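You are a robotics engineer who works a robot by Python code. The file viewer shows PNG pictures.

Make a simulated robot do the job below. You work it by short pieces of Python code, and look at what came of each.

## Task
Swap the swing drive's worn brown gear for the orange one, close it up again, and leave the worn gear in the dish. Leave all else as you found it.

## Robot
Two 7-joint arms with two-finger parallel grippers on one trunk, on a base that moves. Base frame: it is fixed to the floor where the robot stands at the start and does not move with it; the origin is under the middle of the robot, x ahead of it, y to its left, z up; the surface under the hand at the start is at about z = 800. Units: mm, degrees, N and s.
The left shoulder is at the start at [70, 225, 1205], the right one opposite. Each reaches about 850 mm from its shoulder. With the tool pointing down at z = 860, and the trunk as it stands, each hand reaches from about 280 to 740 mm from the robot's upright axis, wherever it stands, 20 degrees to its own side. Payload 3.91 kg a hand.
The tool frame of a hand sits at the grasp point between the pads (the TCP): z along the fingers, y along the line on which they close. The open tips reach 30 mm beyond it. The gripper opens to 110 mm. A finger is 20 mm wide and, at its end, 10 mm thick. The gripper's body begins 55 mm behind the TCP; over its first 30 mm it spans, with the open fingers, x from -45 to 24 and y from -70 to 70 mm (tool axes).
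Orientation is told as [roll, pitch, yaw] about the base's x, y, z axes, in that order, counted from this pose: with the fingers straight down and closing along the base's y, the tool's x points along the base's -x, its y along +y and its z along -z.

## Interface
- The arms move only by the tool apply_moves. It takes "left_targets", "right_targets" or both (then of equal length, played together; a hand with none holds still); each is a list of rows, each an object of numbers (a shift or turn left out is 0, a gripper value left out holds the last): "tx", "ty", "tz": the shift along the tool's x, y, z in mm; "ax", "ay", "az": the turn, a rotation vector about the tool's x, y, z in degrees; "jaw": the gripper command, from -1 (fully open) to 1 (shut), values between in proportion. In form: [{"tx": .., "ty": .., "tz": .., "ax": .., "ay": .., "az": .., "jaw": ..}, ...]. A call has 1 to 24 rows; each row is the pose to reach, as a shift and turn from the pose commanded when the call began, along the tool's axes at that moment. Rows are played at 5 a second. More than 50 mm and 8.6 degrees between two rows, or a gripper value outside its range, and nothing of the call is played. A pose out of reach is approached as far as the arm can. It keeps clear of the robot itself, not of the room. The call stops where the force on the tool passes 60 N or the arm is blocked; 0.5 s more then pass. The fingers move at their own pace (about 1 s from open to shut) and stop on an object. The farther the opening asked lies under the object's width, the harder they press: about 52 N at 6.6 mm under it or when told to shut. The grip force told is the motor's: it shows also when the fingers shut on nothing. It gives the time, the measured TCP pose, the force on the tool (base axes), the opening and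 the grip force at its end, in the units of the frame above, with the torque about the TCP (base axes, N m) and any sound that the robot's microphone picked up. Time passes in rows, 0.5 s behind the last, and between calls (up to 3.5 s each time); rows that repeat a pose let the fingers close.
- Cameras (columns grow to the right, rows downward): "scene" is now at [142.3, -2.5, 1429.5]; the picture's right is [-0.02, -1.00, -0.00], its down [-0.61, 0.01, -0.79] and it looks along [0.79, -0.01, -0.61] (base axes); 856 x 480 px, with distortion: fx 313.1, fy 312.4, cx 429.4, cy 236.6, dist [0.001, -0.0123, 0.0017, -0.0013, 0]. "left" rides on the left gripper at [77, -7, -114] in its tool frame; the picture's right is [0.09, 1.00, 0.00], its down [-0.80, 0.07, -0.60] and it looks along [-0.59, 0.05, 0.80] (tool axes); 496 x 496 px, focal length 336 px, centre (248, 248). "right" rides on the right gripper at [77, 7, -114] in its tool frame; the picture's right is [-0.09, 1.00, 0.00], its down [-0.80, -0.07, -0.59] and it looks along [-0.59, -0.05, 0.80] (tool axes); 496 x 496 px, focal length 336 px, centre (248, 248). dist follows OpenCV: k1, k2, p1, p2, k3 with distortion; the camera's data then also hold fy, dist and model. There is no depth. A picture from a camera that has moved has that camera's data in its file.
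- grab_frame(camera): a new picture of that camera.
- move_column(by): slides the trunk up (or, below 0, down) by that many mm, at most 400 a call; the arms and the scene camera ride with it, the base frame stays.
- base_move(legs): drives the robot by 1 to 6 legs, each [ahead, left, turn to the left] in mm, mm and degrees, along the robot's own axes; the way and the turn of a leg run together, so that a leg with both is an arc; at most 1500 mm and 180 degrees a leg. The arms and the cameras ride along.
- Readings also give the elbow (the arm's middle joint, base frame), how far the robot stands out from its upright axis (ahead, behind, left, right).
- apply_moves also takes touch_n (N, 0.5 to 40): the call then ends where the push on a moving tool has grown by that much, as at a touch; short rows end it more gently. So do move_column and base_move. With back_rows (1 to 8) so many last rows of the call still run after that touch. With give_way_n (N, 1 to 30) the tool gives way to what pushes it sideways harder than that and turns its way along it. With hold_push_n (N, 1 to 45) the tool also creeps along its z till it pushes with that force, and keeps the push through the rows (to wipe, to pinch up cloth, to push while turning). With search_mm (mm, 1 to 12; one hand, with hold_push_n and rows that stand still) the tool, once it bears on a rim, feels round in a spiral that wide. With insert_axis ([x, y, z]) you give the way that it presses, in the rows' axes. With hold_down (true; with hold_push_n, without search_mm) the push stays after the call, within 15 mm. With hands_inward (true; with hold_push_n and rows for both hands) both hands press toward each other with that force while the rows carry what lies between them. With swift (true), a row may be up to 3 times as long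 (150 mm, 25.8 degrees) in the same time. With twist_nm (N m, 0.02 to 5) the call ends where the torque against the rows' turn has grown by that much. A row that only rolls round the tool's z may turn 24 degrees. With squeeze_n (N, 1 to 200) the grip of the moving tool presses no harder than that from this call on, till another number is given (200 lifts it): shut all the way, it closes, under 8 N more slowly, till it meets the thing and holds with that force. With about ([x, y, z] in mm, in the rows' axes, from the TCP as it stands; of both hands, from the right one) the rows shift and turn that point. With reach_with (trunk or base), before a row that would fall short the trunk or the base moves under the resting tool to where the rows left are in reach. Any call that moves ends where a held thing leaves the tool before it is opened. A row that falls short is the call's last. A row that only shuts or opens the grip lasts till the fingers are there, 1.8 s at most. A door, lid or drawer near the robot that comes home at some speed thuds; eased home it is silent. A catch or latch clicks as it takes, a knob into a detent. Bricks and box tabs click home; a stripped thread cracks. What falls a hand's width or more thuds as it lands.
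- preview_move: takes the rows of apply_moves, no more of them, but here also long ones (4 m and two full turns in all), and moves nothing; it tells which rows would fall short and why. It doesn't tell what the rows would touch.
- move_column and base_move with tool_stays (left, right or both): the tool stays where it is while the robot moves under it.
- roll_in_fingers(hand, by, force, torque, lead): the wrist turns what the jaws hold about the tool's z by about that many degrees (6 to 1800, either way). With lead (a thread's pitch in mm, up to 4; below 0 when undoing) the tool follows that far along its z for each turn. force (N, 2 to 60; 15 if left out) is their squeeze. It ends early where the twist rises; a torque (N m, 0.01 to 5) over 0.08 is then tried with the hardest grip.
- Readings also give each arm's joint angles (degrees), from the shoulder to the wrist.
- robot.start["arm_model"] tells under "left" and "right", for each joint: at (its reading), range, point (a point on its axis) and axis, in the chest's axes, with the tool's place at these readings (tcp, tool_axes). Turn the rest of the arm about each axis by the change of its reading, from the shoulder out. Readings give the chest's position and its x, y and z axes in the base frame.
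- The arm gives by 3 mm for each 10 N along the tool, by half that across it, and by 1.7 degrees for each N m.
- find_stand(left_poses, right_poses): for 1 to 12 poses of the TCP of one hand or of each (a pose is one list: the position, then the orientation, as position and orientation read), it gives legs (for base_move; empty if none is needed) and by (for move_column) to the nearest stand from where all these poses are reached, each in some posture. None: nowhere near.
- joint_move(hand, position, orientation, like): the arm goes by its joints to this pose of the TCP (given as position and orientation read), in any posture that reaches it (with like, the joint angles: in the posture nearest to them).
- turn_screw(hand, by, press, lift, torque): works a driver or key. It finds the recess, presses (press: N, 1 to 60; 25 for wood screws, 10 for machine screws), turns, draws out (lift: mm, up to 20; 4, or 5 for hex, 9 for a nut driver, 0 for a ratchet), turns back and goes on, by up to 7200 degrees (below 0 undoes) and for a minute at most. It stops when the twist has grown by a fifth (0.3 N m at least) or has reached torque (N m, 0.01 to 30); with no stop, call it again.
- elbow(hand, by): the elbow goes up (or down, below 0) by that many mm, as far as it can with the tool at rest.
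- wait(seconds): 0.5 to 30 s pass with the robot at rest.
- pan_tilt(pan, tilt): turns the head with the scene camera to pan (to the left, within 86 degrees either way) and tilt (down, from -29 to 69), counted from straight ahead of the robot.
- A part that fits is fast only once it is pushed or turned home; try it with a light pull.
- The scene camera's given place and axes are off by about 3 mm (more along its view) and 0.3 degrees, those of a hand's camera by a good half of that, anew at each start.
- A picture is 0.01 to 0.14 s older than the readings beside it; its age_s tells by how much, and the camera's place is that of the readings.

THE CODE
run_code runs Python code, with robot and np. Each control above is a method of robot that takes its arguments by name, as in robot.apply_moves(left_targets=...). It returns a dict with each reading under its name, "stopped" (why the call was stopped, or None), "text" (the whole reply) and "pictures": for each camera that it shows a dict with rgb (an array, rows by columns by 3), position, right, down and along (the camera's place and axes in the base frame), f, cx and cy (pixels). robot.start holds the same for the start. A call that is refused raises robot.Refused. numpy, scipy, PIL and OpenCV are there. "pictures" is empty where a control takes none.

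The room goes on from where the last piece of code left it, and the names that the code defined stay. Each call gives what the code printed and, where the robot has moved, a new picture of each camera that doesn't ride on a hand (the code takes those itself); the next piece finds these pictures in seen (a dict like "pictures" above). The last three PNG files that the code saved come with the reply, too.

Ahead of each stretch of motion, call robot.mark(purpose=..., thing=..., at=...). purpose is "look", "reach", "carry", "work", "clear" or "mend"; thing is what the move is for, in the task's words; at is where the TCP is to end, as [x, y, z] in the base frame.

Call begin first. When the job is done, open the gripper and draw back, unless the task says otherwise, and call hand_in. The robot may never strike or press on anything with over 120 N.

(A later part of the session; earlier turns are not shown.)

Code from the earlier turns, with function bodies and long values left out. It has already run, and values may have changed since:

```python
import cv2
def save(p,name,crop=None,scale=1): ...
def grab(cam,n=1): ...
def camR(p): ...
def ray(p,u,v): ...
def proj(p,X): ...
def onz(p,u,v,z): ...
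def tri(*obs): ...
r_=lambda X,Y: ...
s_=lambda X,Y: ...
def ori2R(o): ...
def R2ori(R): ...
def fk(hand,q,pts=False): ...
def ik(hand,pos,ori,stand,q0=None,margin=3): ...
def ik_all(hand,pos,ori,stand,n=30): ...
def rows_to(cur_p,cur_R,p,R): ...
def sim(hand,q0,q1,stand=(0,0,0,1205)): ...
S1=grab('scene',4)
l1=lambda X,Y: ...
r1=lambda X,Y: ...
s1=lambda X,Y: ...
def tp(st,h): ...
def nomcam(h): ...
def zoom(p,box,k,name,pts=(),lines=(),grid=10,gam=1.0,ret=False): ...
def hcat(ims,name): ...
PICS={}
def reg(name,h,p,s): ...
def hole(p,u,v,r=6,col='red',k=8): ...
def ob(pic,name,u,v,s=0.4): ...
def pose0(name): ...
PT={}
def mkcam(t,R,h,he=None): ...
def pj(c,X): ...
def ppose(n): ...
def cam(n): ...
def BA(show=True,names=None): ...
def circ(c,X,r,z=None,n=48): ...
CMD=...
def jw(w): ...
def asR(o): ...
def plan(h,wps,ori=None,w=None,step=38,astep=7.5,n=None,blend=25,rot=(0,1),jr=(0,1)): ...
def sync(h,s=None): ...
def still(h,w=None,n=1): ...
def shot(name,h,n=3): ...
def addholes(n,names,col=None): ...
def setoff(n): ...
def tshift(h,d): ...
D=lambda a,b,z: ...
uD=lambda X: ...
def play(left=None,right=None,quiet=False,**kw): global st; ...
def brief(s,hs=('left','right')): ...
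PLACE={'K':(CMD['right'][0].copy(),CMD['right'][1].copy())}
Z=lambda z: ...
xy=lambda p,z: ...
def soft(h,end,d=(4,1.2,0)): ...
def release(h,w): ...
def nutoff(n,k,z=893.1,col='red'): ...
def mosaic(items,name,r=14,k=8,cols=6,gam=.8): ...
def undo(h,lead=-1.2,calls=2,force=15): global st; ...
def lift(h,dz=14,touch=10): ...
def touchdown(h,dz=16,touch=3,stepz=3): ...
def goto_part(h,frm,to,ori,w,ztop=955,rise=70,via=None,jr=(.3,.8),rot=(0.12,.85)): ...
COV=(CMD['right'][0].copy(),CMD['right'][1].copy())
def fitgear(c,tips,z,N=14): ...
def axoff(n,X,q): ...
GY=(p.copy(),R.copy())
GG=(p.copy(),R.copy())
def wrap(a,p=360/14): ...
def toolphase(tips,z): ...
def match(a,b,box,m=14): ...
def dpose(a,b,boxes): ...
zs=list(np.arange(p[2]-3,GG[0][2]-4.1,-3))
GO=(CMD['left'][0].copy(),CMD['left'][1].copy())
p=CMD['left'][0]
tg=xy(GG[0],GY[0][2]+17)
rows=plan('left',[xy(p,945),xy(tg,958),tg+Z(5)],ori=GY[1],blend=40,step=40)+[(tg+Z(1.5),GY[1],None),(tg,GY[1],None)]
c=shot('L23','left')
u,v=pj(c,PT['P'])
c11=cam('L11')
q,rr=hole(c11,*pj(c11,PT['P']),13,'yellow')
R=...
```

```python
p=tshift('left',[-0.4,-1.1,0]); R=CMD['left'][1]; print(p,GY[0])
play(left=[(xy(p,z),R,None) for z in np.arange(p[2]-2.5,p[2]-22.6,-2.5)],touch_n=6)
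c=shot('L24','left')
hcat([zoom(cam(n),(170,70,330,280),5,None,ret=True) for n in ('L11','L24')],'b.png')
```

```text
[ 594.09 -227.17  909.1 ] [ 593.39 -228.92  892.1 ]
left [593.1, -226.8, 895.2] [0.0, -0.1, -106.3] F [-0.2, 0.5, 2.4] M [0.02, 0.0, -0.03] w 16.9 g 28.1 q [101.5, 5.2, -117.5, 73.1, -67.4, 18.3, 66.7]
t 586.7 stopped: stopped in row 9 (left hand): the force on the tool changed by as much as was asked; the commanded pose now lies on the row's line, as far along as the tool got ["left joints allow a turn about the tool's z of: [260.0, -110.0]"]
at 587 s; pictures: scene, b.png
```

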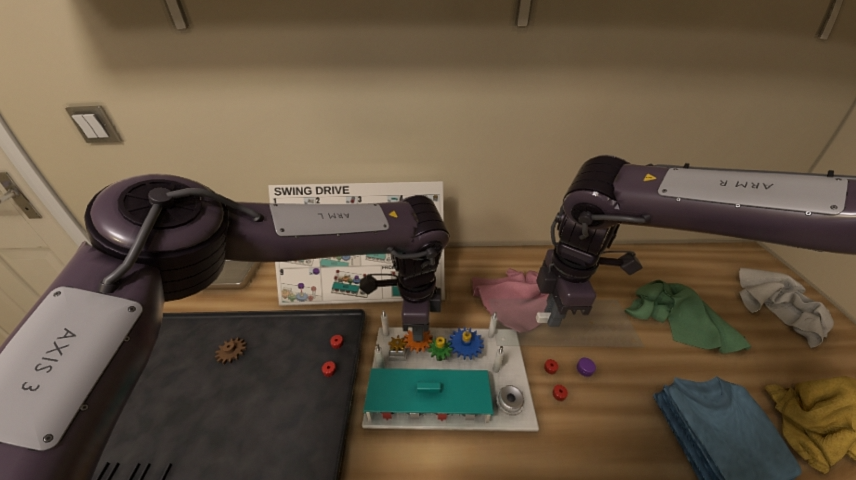

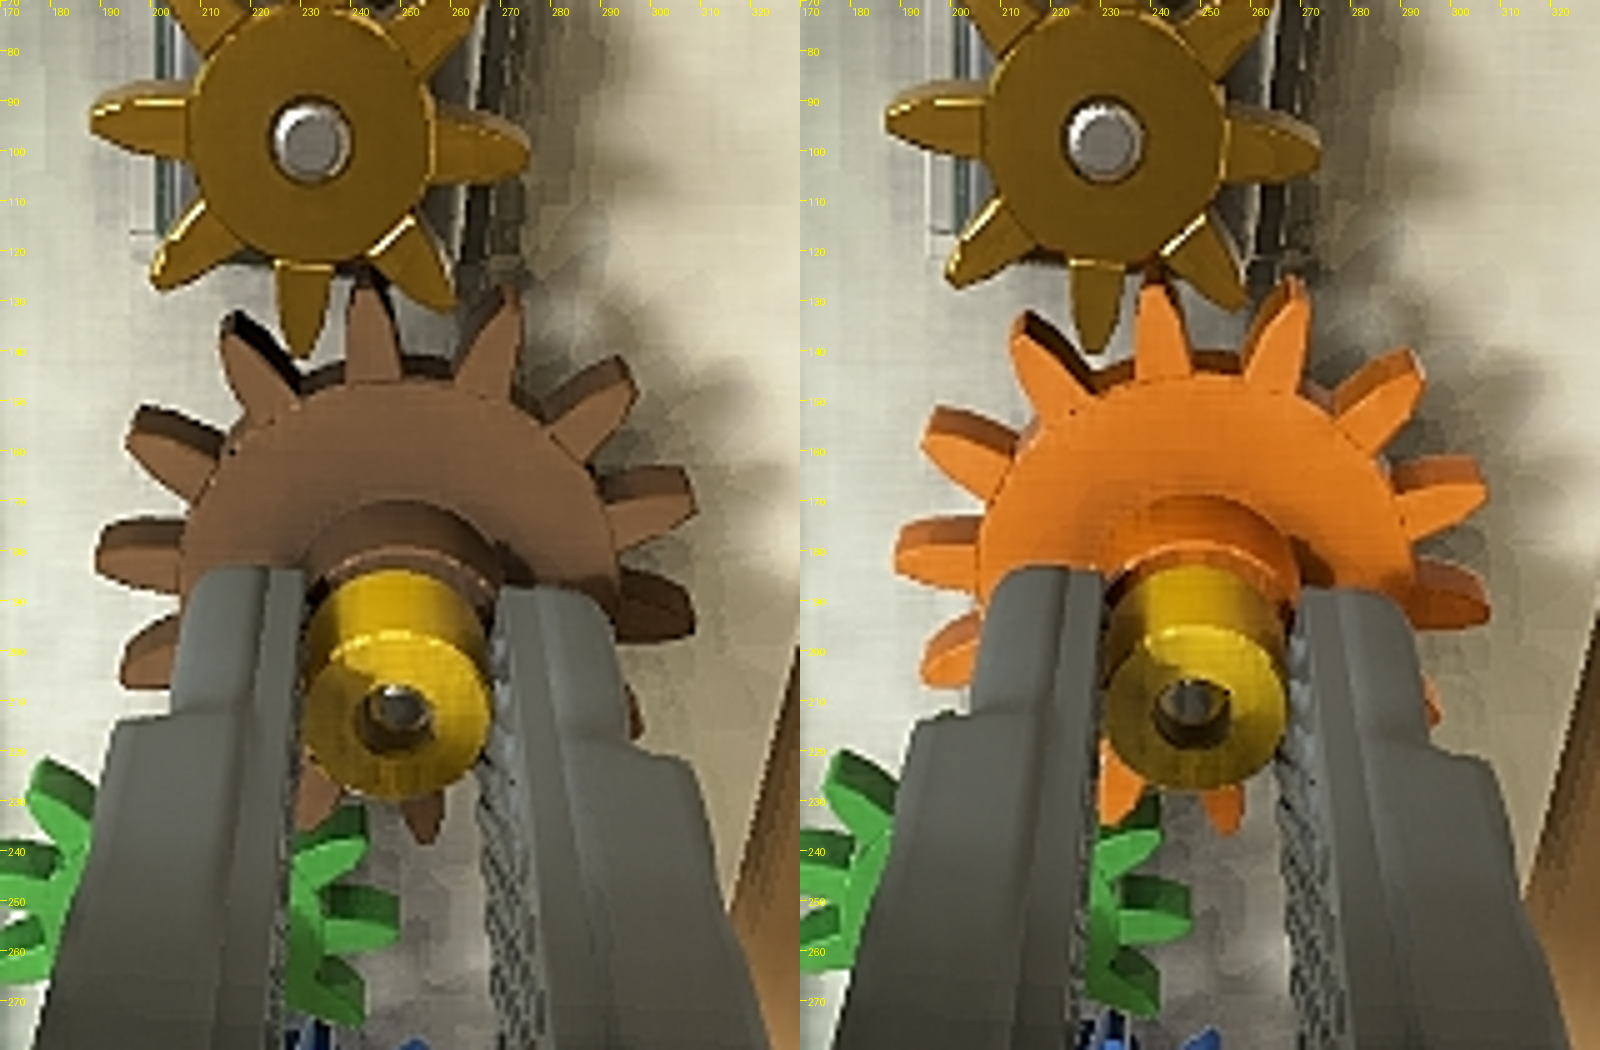

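```python
robot.mark(purpose='clear',thing='yellow collar',at=list(xy(CMD['left'][0],950)))
play(left=still('left',30),quiet=True)
robot.mark(purpose='carry',thing='clear cover',at=list(COV[0]))
tgL=PLACE['D'][0]+Z(0); p=CMD['left'][0]
ll=plan('left',[xy(p,955),xy(tgL,945),tgL+Z(14)],ori=PLACE['D'][1],w=38,blend=35,jr=(.3,.8))+[(tgL+Z(z),PLACE['D'][1],None) for z in (7,2.5,0)]
tg=COV[0]+Z(24)
rr=still('right',None,4)+plan('right',[xy(tg,965),tg+Z(5)],ori=COV[1],blend=20,step=30)+[(tg+Z(1.5),COV[1],None),(tg,COV[1],None)]
print(len(ll),len(rr))
play(left=ll,right=rr)
c=shot('R19','right'); shot('L25','left')
hcat([zoom(cam(n),(70,0,400,280),3,None,ret=True,gam=.8,grid=20) for n in ('R18','R19')],'b.png')
CB=[((258,105,296,146),873.5),((218,0,260,25),880),((405,100,458,185),866),((10,160,42,192),830),((195,140,232,180),848),((335,148,353,170),812)]
x=dpose('R18','R19',CB)
print('handle',match('R18','R19',(226,160,268,190),5),match('R18','R19',(238,245,268,263),5))
```

```text
13 17
left [658.4, -54.2, 839.0] [0.0, -0.2, -106.4] F [-0.1, -0.5, 0.0] M [-0.01, 0.0, 0.02] w 37.8 g 0.1 q [98.7, 27.4, -125.2, 77.5, -60.5, 13.8, 49.3]
right [582.2, -246.6, 939.0] [-0.6, -0.1, 74.1] F [0.0, -0.1, -1.2] M [0.02, 0.02, 0.0] w 13.3 g 51.8 q [107.6, 5.3, -116.7, 77.0, -69.0, 21.8, 73.6]
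t 591.9 stopped: None ["left joints allow a turn about the tool's z of: [230.0, -130.0]", "right joints allow a turn about the tool's z of: [100.0, -270.0]"]
(258, 105, 296, 146) [-0.36 -2.3 ] 0.978
(218, 0, 260, 25) [-0.15 -1.77] 0.97
(405, 100, 458, 185) [-1.43 -2.38] 0.996
(10, 160, 42, 192) [ 1.35 -1.91] 0.98
(195, 140, 232, 180) [-14 -14] 0.762
(335, 148, 353, 170) [-0.85 -1.92] 0.986
b stands off a by (tool axes) [-0.7   1.71 -2.3   0.31 -0.69 -0.32] res 11.954560416833885
handle (array([ 0.02, -0.11]), np.float32(0.8738777)) (array([ 0.31, -1.45]), np.float32(0.9480655))
at 592 s; pictures: scene, b.png
```

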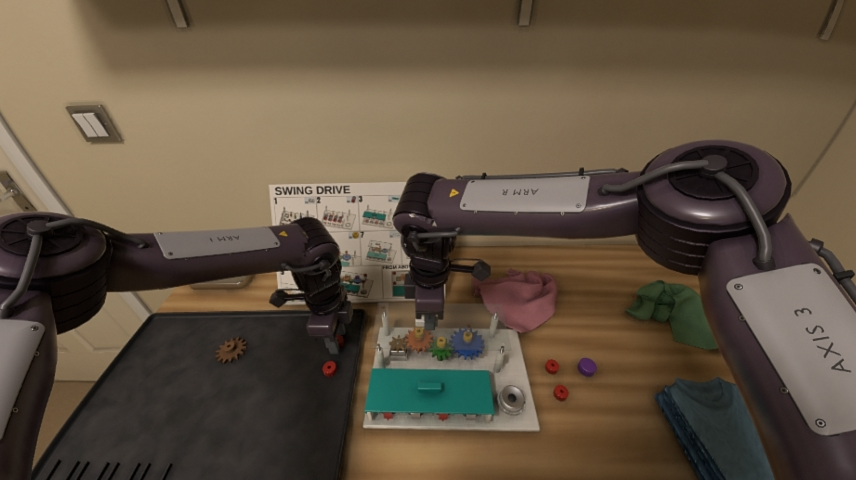

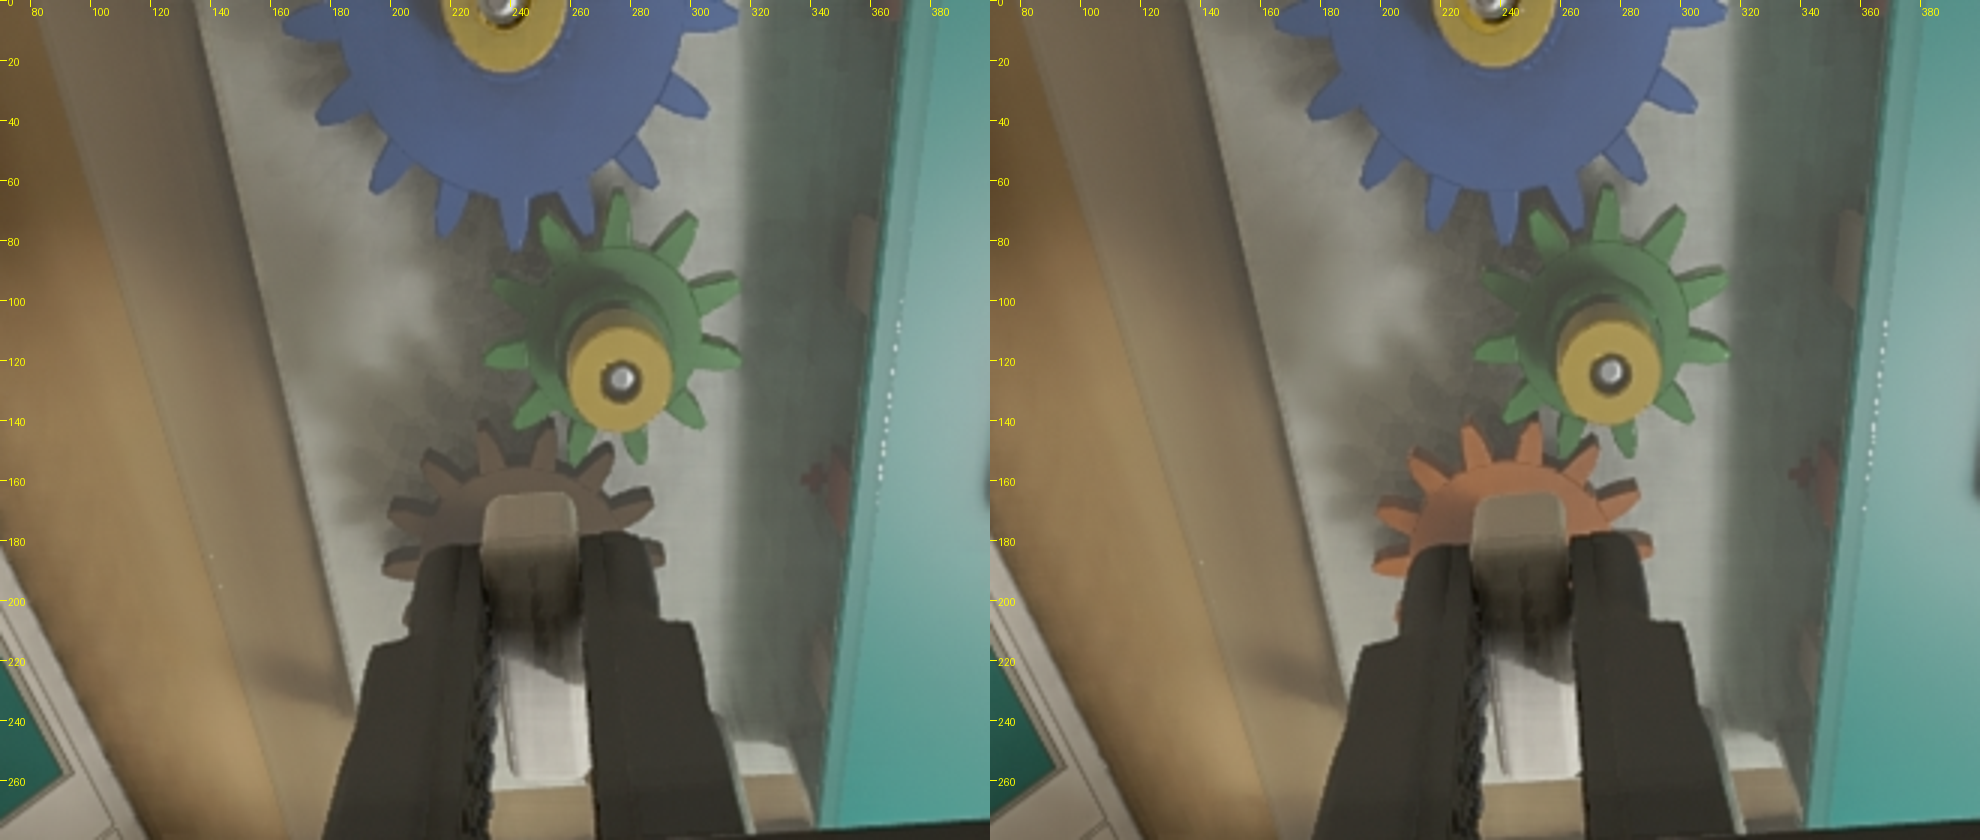

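```python
CB=[((258,105,296,146),873.5),((218,0,260,25),880),((405,100,458,185),866),((10,160,42,192),830),((335,148,353,170),812),((160,0,215,70),848)]
x=dpose('R18','R19',CB)
for n in ('R17','R18','R19'): addholes(n,'G')
hcat([zoom(cam(n),(215,0,262,30),11,None,ret=True,gam=.8,grid=5) for n in ('R17','R18','R19')],'b.png')
BA(show=False)
for n in ('R17','R18','R19'):
    t,R=ppose(n); print(n,t,R2ori(R),R.T@(xy(PT['G'],890)-t))
```

```text
(258, 105, 296, 146) [-0.36 -2.3 ] 0.978
(218, 0, 260, 25) [-0.15 -1.77] 0.97
(405, 100, 458, 185) [-1.43 -2.38] 0.996
(10, 160, 42, 192) [ 1.35 -1.91] 0.98
(335, 148, 353, 170) [-0.85 -1.92] 0.986
(160, 0, 215, 70) [ 0.23 -1.68] 0.997
b stands off a by (tool axes) [-0.55  0.03 -2.14  0.   -0.02  0.03] res 0.22225007536593466
R17 G [281.39 142.54] pred [280.5 141.1] r mm 3.26
R18 G [277.16 127.39] pred [278.  126.3] r mm 3.32
R19 G [276.9  124.96] pred [276.3 121.8] r mm 3.35
R17 [ 582.2  -247.98  913.37] [-0.6  -0.11 74.  ] [22.44 16.73 23.15]
R18 [ 581.74 -248.06  936.99] [-0.55 -0.1  74.02] [22.27 16.53 46.8 ]
R19 [ 581.85 -247.58  940.01] [-0.52 -0.09 74.06] [22.75 16.52 49.82]
at 592 s; pictures: b.png
```

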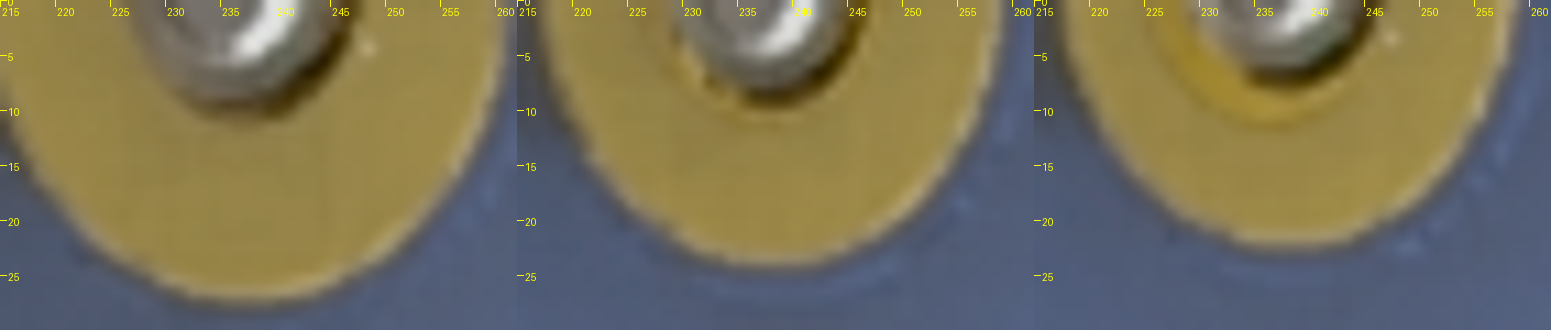

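```python
p=tshift('right',[0.35,0.2,0]); R=CMD['right'][1]
play(right=[(xy(p,z),R,None) for z in np.arange(p[2]-2.5,p[2]-30.1,-2.5)],touch_n=7)
c=shot('R20','right')
x=dpose('R17','R20',[((260,120,302,162),873.5),((214,0,262,28),880),((420,110,485,205),866),((150,0,215,75),848)])
hcat([zoom(cam(n),(70,0,400,280),3,None,ret=True,gam=.8,grid=20) for n in ('R17','R20')],'b.png')
S3=grab('scene',3); zoom(S3,(350,280,550,440),7,'c.png',grid=20)
```

```text
right [581.2, -246.3, 928.7] [-0.3, -0.4, 74.1] F [0.3, 0.1, -1.0] M [0.01, 0.01, -0.04] w 13.3 g 52.2 q [106.9, 5.4, -117.9, 77.2, -66.9, 21.8, 74.0]
t 593.8 stopped: stopped in row 7 (right hand): the force on the tool changed by as much as was asked; the commanded pose now lies on the row's line, as far along as the tool got ["right joints allow a turn about the tool's z of: [100.0, -270.0]"]
(260, 120, 302, 162) [ -3.6  -11.91] 0.925
(214, 0, 262, 28) [-0.63 -4.04] 0.849
(420, 110, 485, 205) [-14.   -11.84] 0.959
(150, 0, 215, 75) [ 2.15 -6.65] 0.975
b stands off a by (tool axes) [ -0.99   0.62 -13.54  -0.19  -0.36  -0.2 ] res 0.8039445816509669
at 594 s; pictures: scene, b.png, c.png
```

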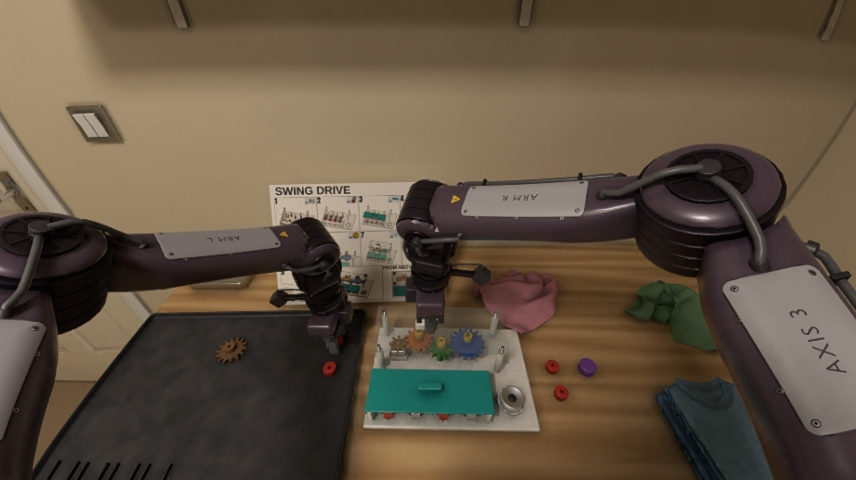

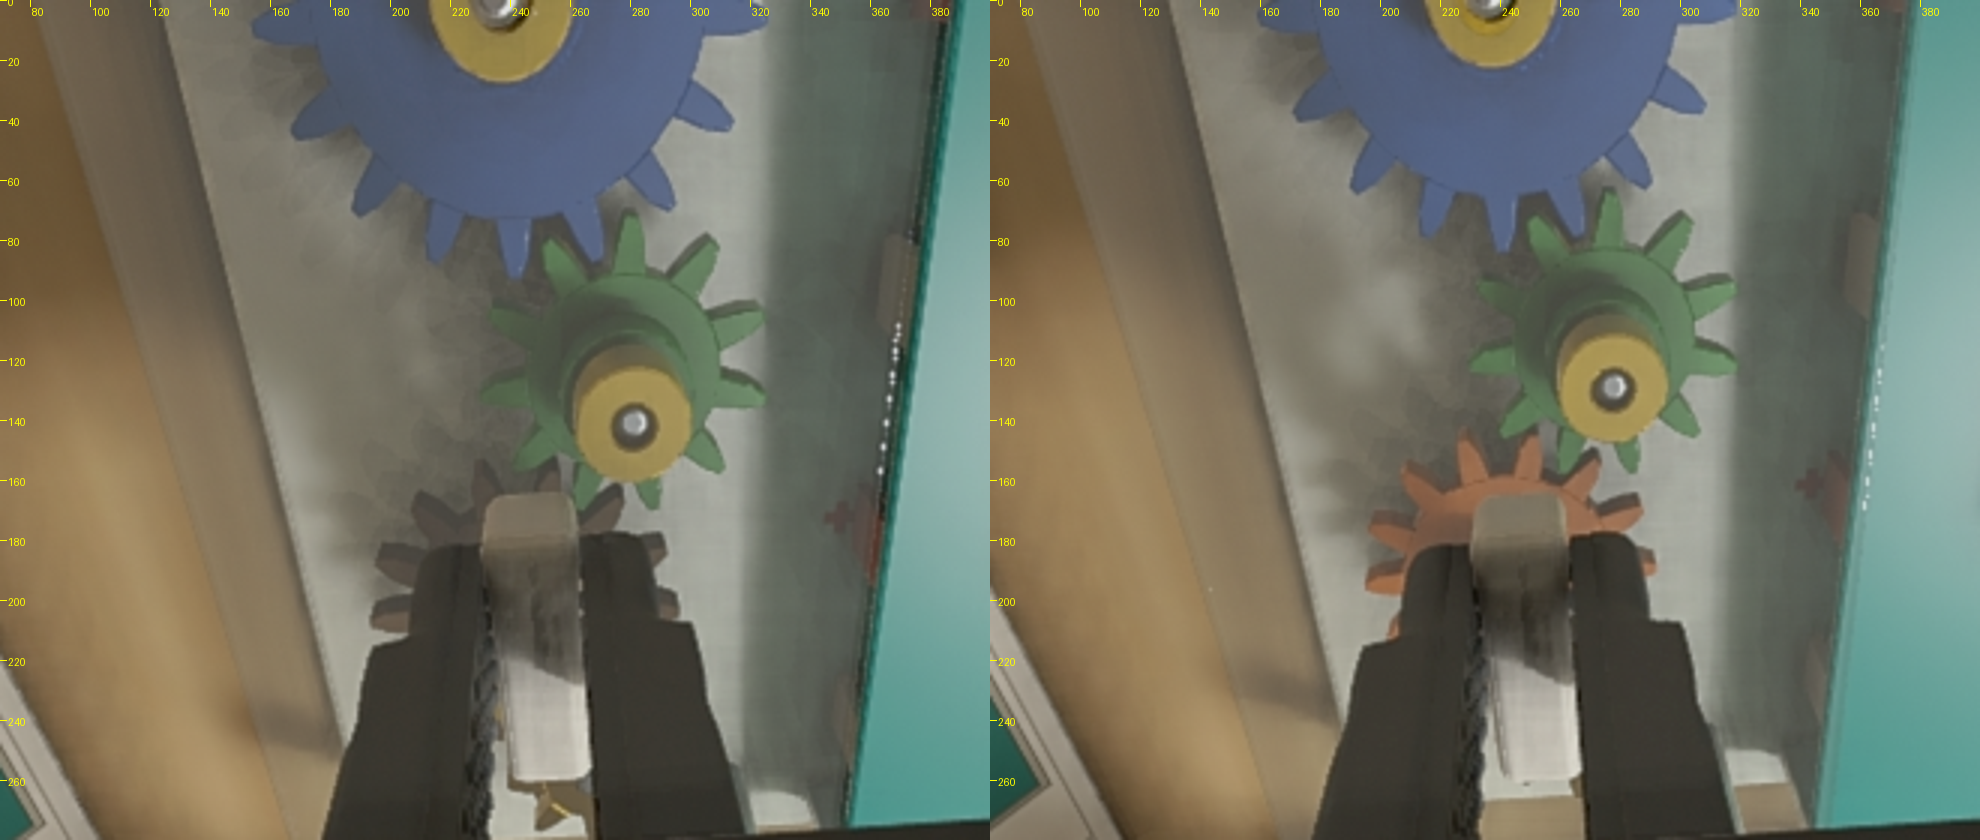

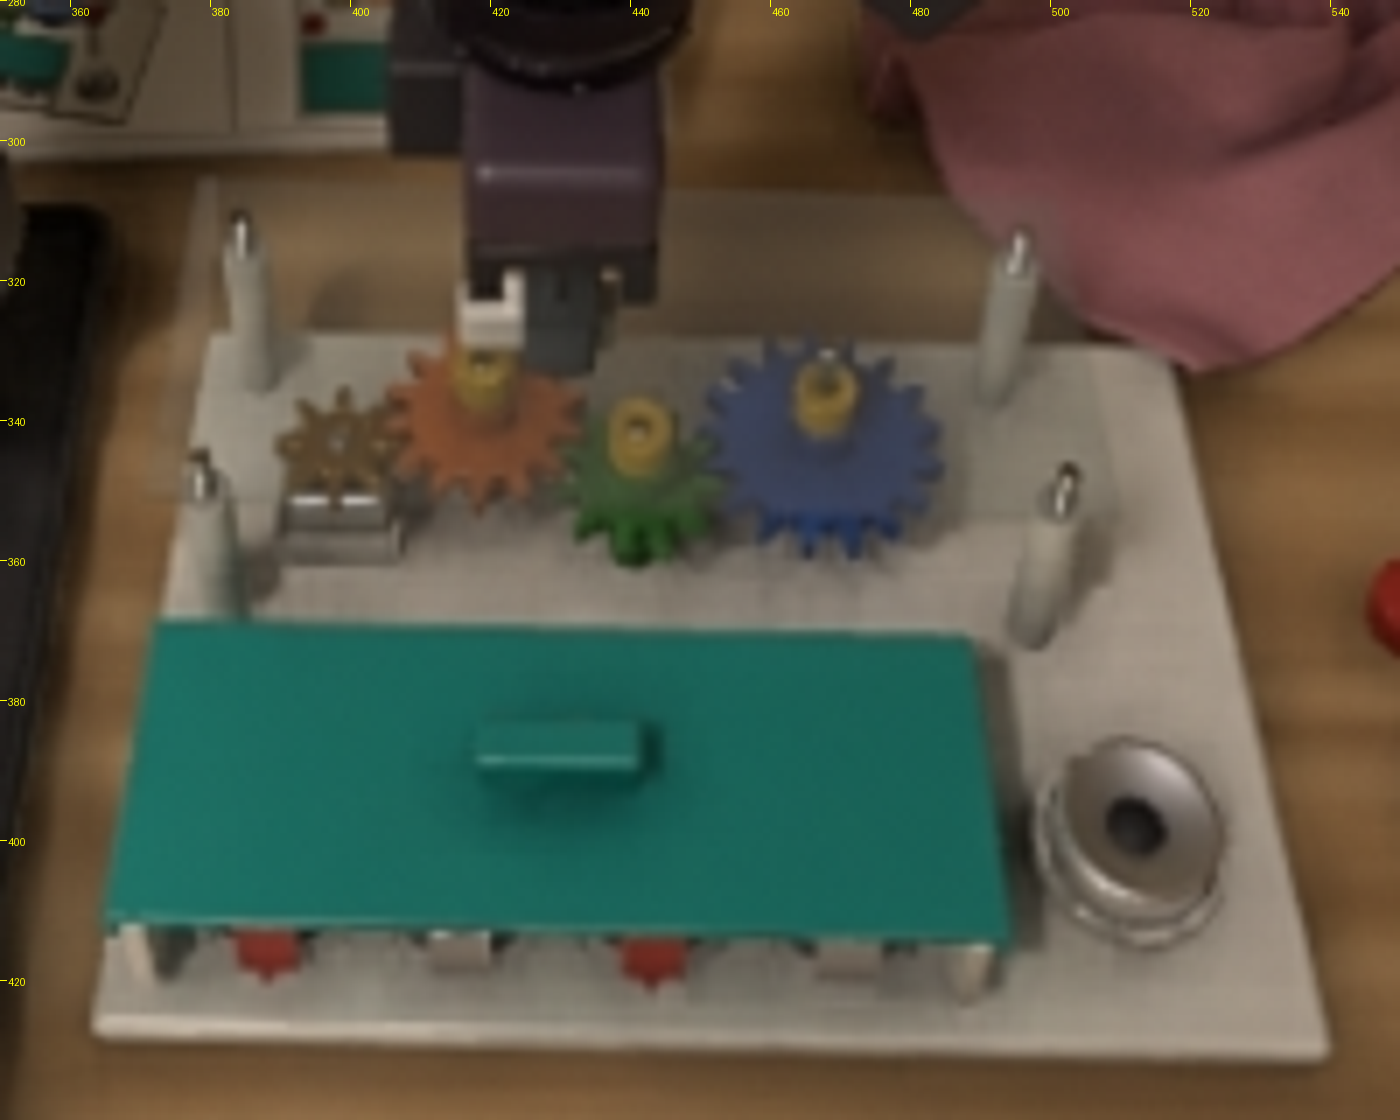

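```python
x=dpose('R18','R20',CB)
addholes('R20','G'); BA(show=False)
for n in ('R17','R18','R19','R20'):
    t,R=ppose(n); print(n,t,R2ori(R),R.T@(xy(PT['G'],890)-t))
hcat([zoom(cam(n),(215,0,262,30),11,None,ret=True,gam=.8,grid=5) for n in ('R17','R18','R20')],'b.png')
def enh(n,box,k):
    a=PICS[n][1]['rgb'].astype(np.float32); g=cv2.GaussianBlur(a,(0,0),.7).mean(2); d=cv2.Sobel(g,cv2.CV_32F,1,0)
    return zoom(np.clip(128+d*6,0,255).astype(np.uint8)[...,None].repeat(3,2),box,k,None,ret=True,grid=20)
hcat([enh(n,(60,0,400,290),3) for n in ('R18','R20')],'a.png')
```

```text
(258, 105, 296, 146) [0.59 2.69] 0.96
(218, 0, 260, 25) [-1.31 -1.88] 0.934
(405, 100, 458, 185) [5.96 2.64] 0.985
(10, 160, 42, 192) [-8.04  2.8 ] 0.956
(335, 148, 353, 170) [1.99 1.84] 0.988
(160, 0, 215, 70) [-3.21 -0.85] 0.992
b stands off a by (tool axes) [-0.61  0.05  7.4  -0.19 -0.32 -0.03] res 0.505913280838513
R20 G [277.84 130.12] pred [277.1 129.1] r mm 3.35
R17 [ 582.18 -247.91  913.39] [-0.6  -0.11 74.  ] [22.46 16.73 23.17]
R18 [ 581.72 -248.    937.01] [-0.54 -0.11 74.02] [22.28 16.52 46.82]
R19 [ 581.83 -247.51  940.02] [-0.52 -0.1  74.05] [22.77 16.52 49.83]
R20 [ 581.91 -247.28  929.2 ] [-0.32 -0.5  74.07] [23.26 16.3  38.91]
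at 594 s; pictures: b.png
```

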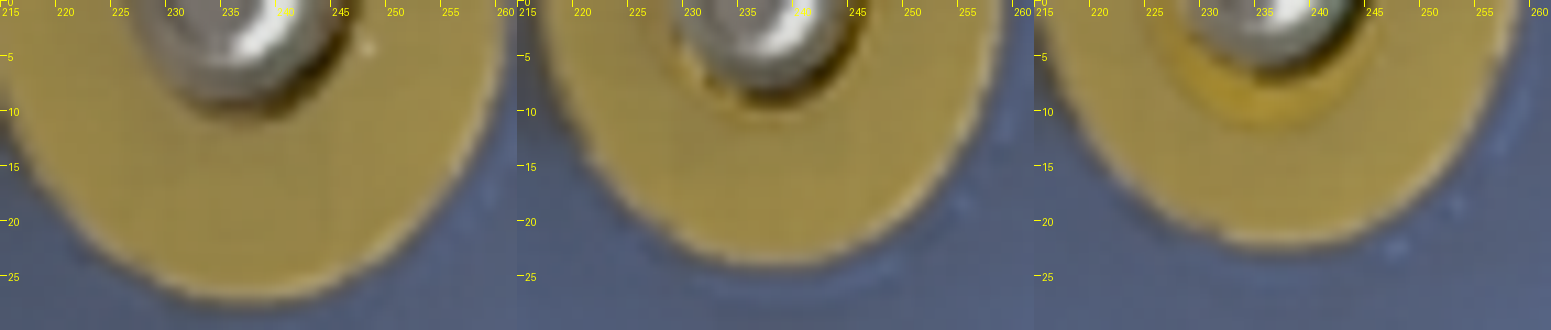

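```python
robot.mark(purpose='mend',thing='clear cover',at=list(COV[0]))
print(CMD['right'][0],COV[0])
p=tshift('right',[1.0,-0.2,-0.8]); R=CMD['right'][1]
play(right=[(p,R,None)],quiet=True)
c=shot('R21','right'); addholes('R21','G'); BA(show=False)
for n in ('R17','R21'):
    t,R_=ppose(n); print(n,t,R2ori(R_),R_.T@(xy(PT['G'],890)-t))
hcat([zoom(cam(n),(215,0,262,30),11,None,ret=True,gam=.8,grid=5) for n in ('R17','R20','R21')],'b.png')
```

```text
[ 584.19 -248.05  928.7 ] [ 584.48 -247.77  913.  ]
R21 G [278.4  132.32] pred [278.6 130.6] r mm 3.33
R17 [ 582.21 -247.84  913.41] [-0.6  -0.11 74.  ] [22.47 16.74 23.2 ]
R21 [ 581.42 -248.42  930.96] [-0.87 -0.2  74.09] [21.77 16.55 40.63]
at 594 s; pictures: scene, b.png
```

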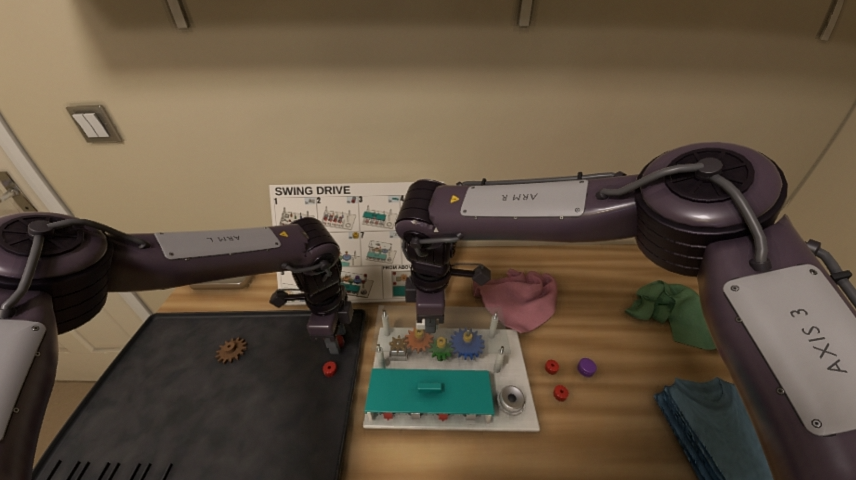

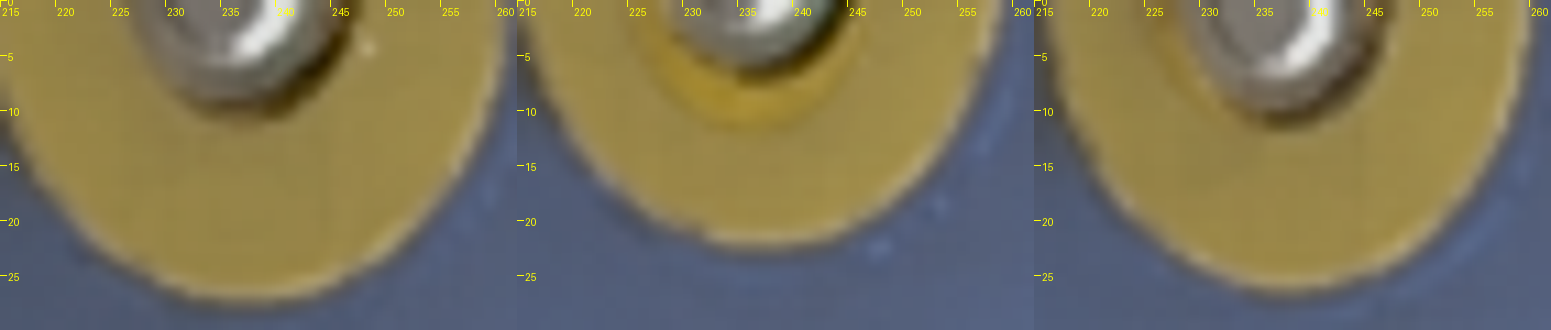

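```python
p=tshift('right',[0,0.25,0]); R=CMD['right'][1]
play(right=[(xy(p,z),R,None) for z in [p[2]-1.5,p[2]-3,p[2]-4.5]+list(np.arange(p[2]-7,p[2]-22.1,-2.5))],touch_n=7)
c=shot('R22','right'); addholes('R22','G'); BA(show=False)
for n in ('R17','R22'):
    t,R_=ppose(n); print(n,t,R2ori(R_),R_.T@(xy(PT['G'],890)-t))
hcat([zoom(cam(n),(215,0,262,30),11,None,ret=True,gam=.8,grid=5) for n in ('R17','R21','R22')],'b.png')
S3=grab('scene',3); zoom(S3,(350,280,550,440),7,'c.png',grid=20)
```

```text
right [582.4, -249.1, 914.3] [-0.5, 0.6, 73.9] F [-0.2, 0.0, -1.6] M [0.06, 0.0, 0.02] w 13.3 g 52.2 q [105.3, 4.1, -118.8, 75.9, -66.9, 20.4, 74.2]
t 596.8 stopped: stopped in row 10 (right hand): the force on the tool changed by as much as was asked; the commanded pose now lies on the row's line, as far along as the tool got ["right joints allow a turn about the tool's z of: [100.0, -260.0]"]
R22 G [279.84 144.26] pred [281.4 144.2] r mm 3.26
R17 [ 582.27 -247.86  913.41] [-0.6  -0.11 74.  ] [22.46 16.75 23.19]
R22 [ 581.64 -248.66  914.85] [-0.51  0.56 73.85] [21.28 16.28 24.91]
at 597 s; pictures: scene, b.png, c.png
```

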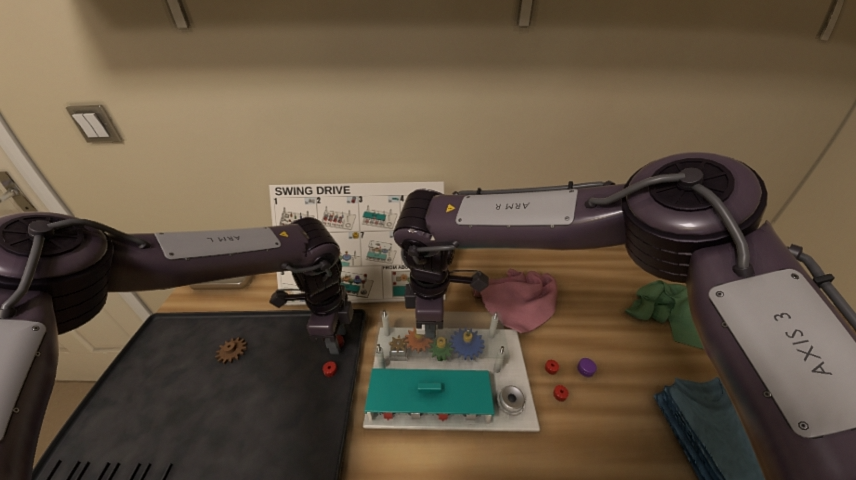

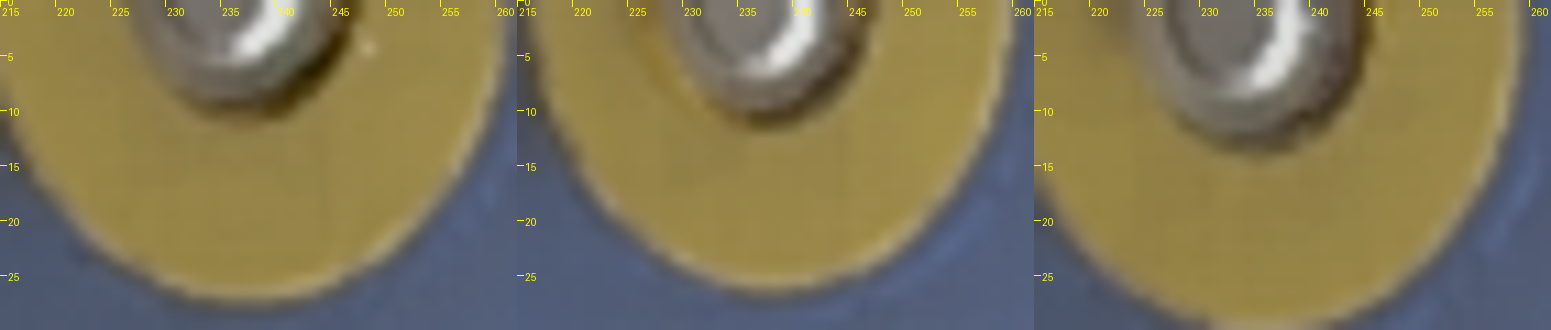

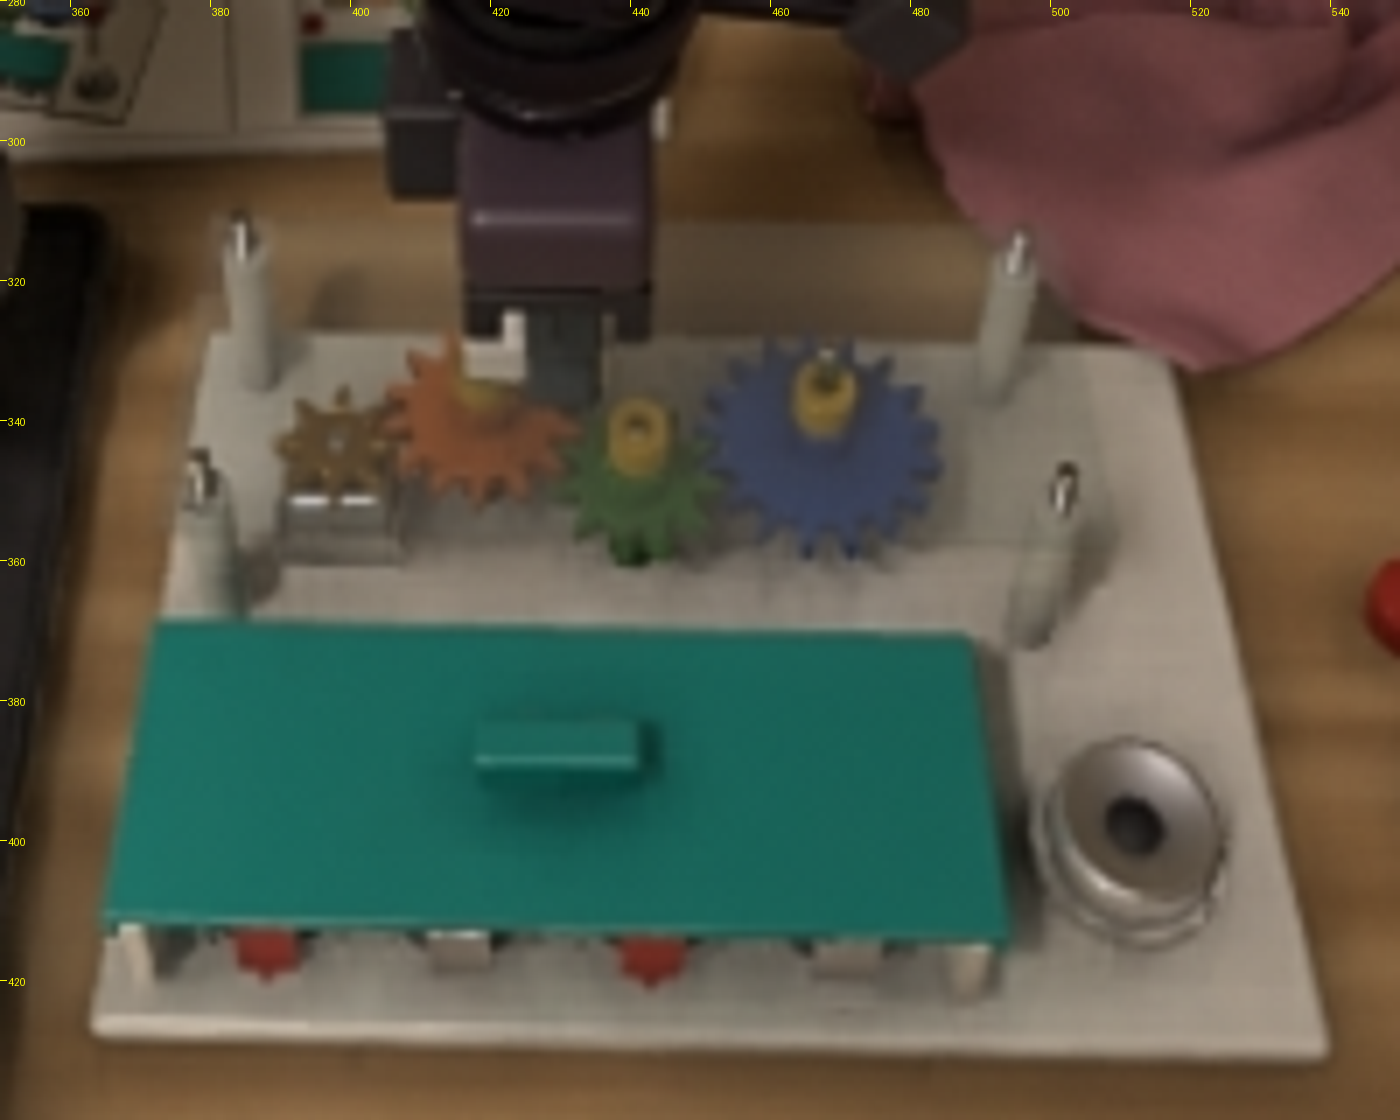

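```python
robot.mark(purpose='clear',thing='clear cover',at=list(xy(CMD['right'][0],955)))
play(right=still('right',28),quiet=True)
shot('R23','right')
tg=PLACE['B'][0]-Z(1.5); p=CMD['right'][0]
robot.mark(purpose='reach',thing='red nut',at=list(tg))
rr=plan('right',[xy(p,962),xy(tg,950),tg+Z(14)],ori=PLACE['B'][1],w=38,blend=35,jr=(.3,.8),rot=(.15,.85))+[(tg+Z(z),PLACE['B'][1],None) for z in (7,2.5,0)]
play(right=rr)
c=shot('R24','right'); cl=shot('L26','left')
for h,cc in (('right',c),('left',cl)):
    q,r_r=hole(cc,249,211,12); q,r_r=hole(cc,*q,12); print(h,q,r_r,onz(mkcam(np.zeros(3),np.eye(3),h),*q,19.5))
hcat([zoom(cam(n),(190,150,310,270),6,None,ret=True,gam=.8) for n in ('L26','R24')],'b.png')
hcat([zoom(cam(n),(70,0,400,280),3,None,ret=True,gam=.8,grid=20) for n in ('R16','R23')],'a.png')
S3=grab('scene',4); hcat([zoom(s,(360,295,520,380),6,None,grid=20,ret=True) for s in (S1,S3)],'c.png')
```

```text
right [480.7, -486.0, 831.9] [-0.2, 0.6, 164.2] F [0.0, 0.7, 0.5] M [-0.04, -0.02, 0.01] w 37.6 g 0.2 q [99.9, 45.7, -124.7, 94.8, -61.3, 4.1, -40.0]
t 602.7 stopped: None ["right joints allow a turn about the tool's z of: [220.0, -140.0]"]
right (np.float64(246.54597867728603), np.float64(210.10582594011493)) 7.023749622994539 [-0.1  -1.08 19.5 ]
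left (np.float64(246.99940798376184), np.float64(211.7347027232747)) 7.668621223691735 [ 1.65 -0.92 19.5 ]
at 603 s; pictures: scene, b.png, a.png, c.png
```

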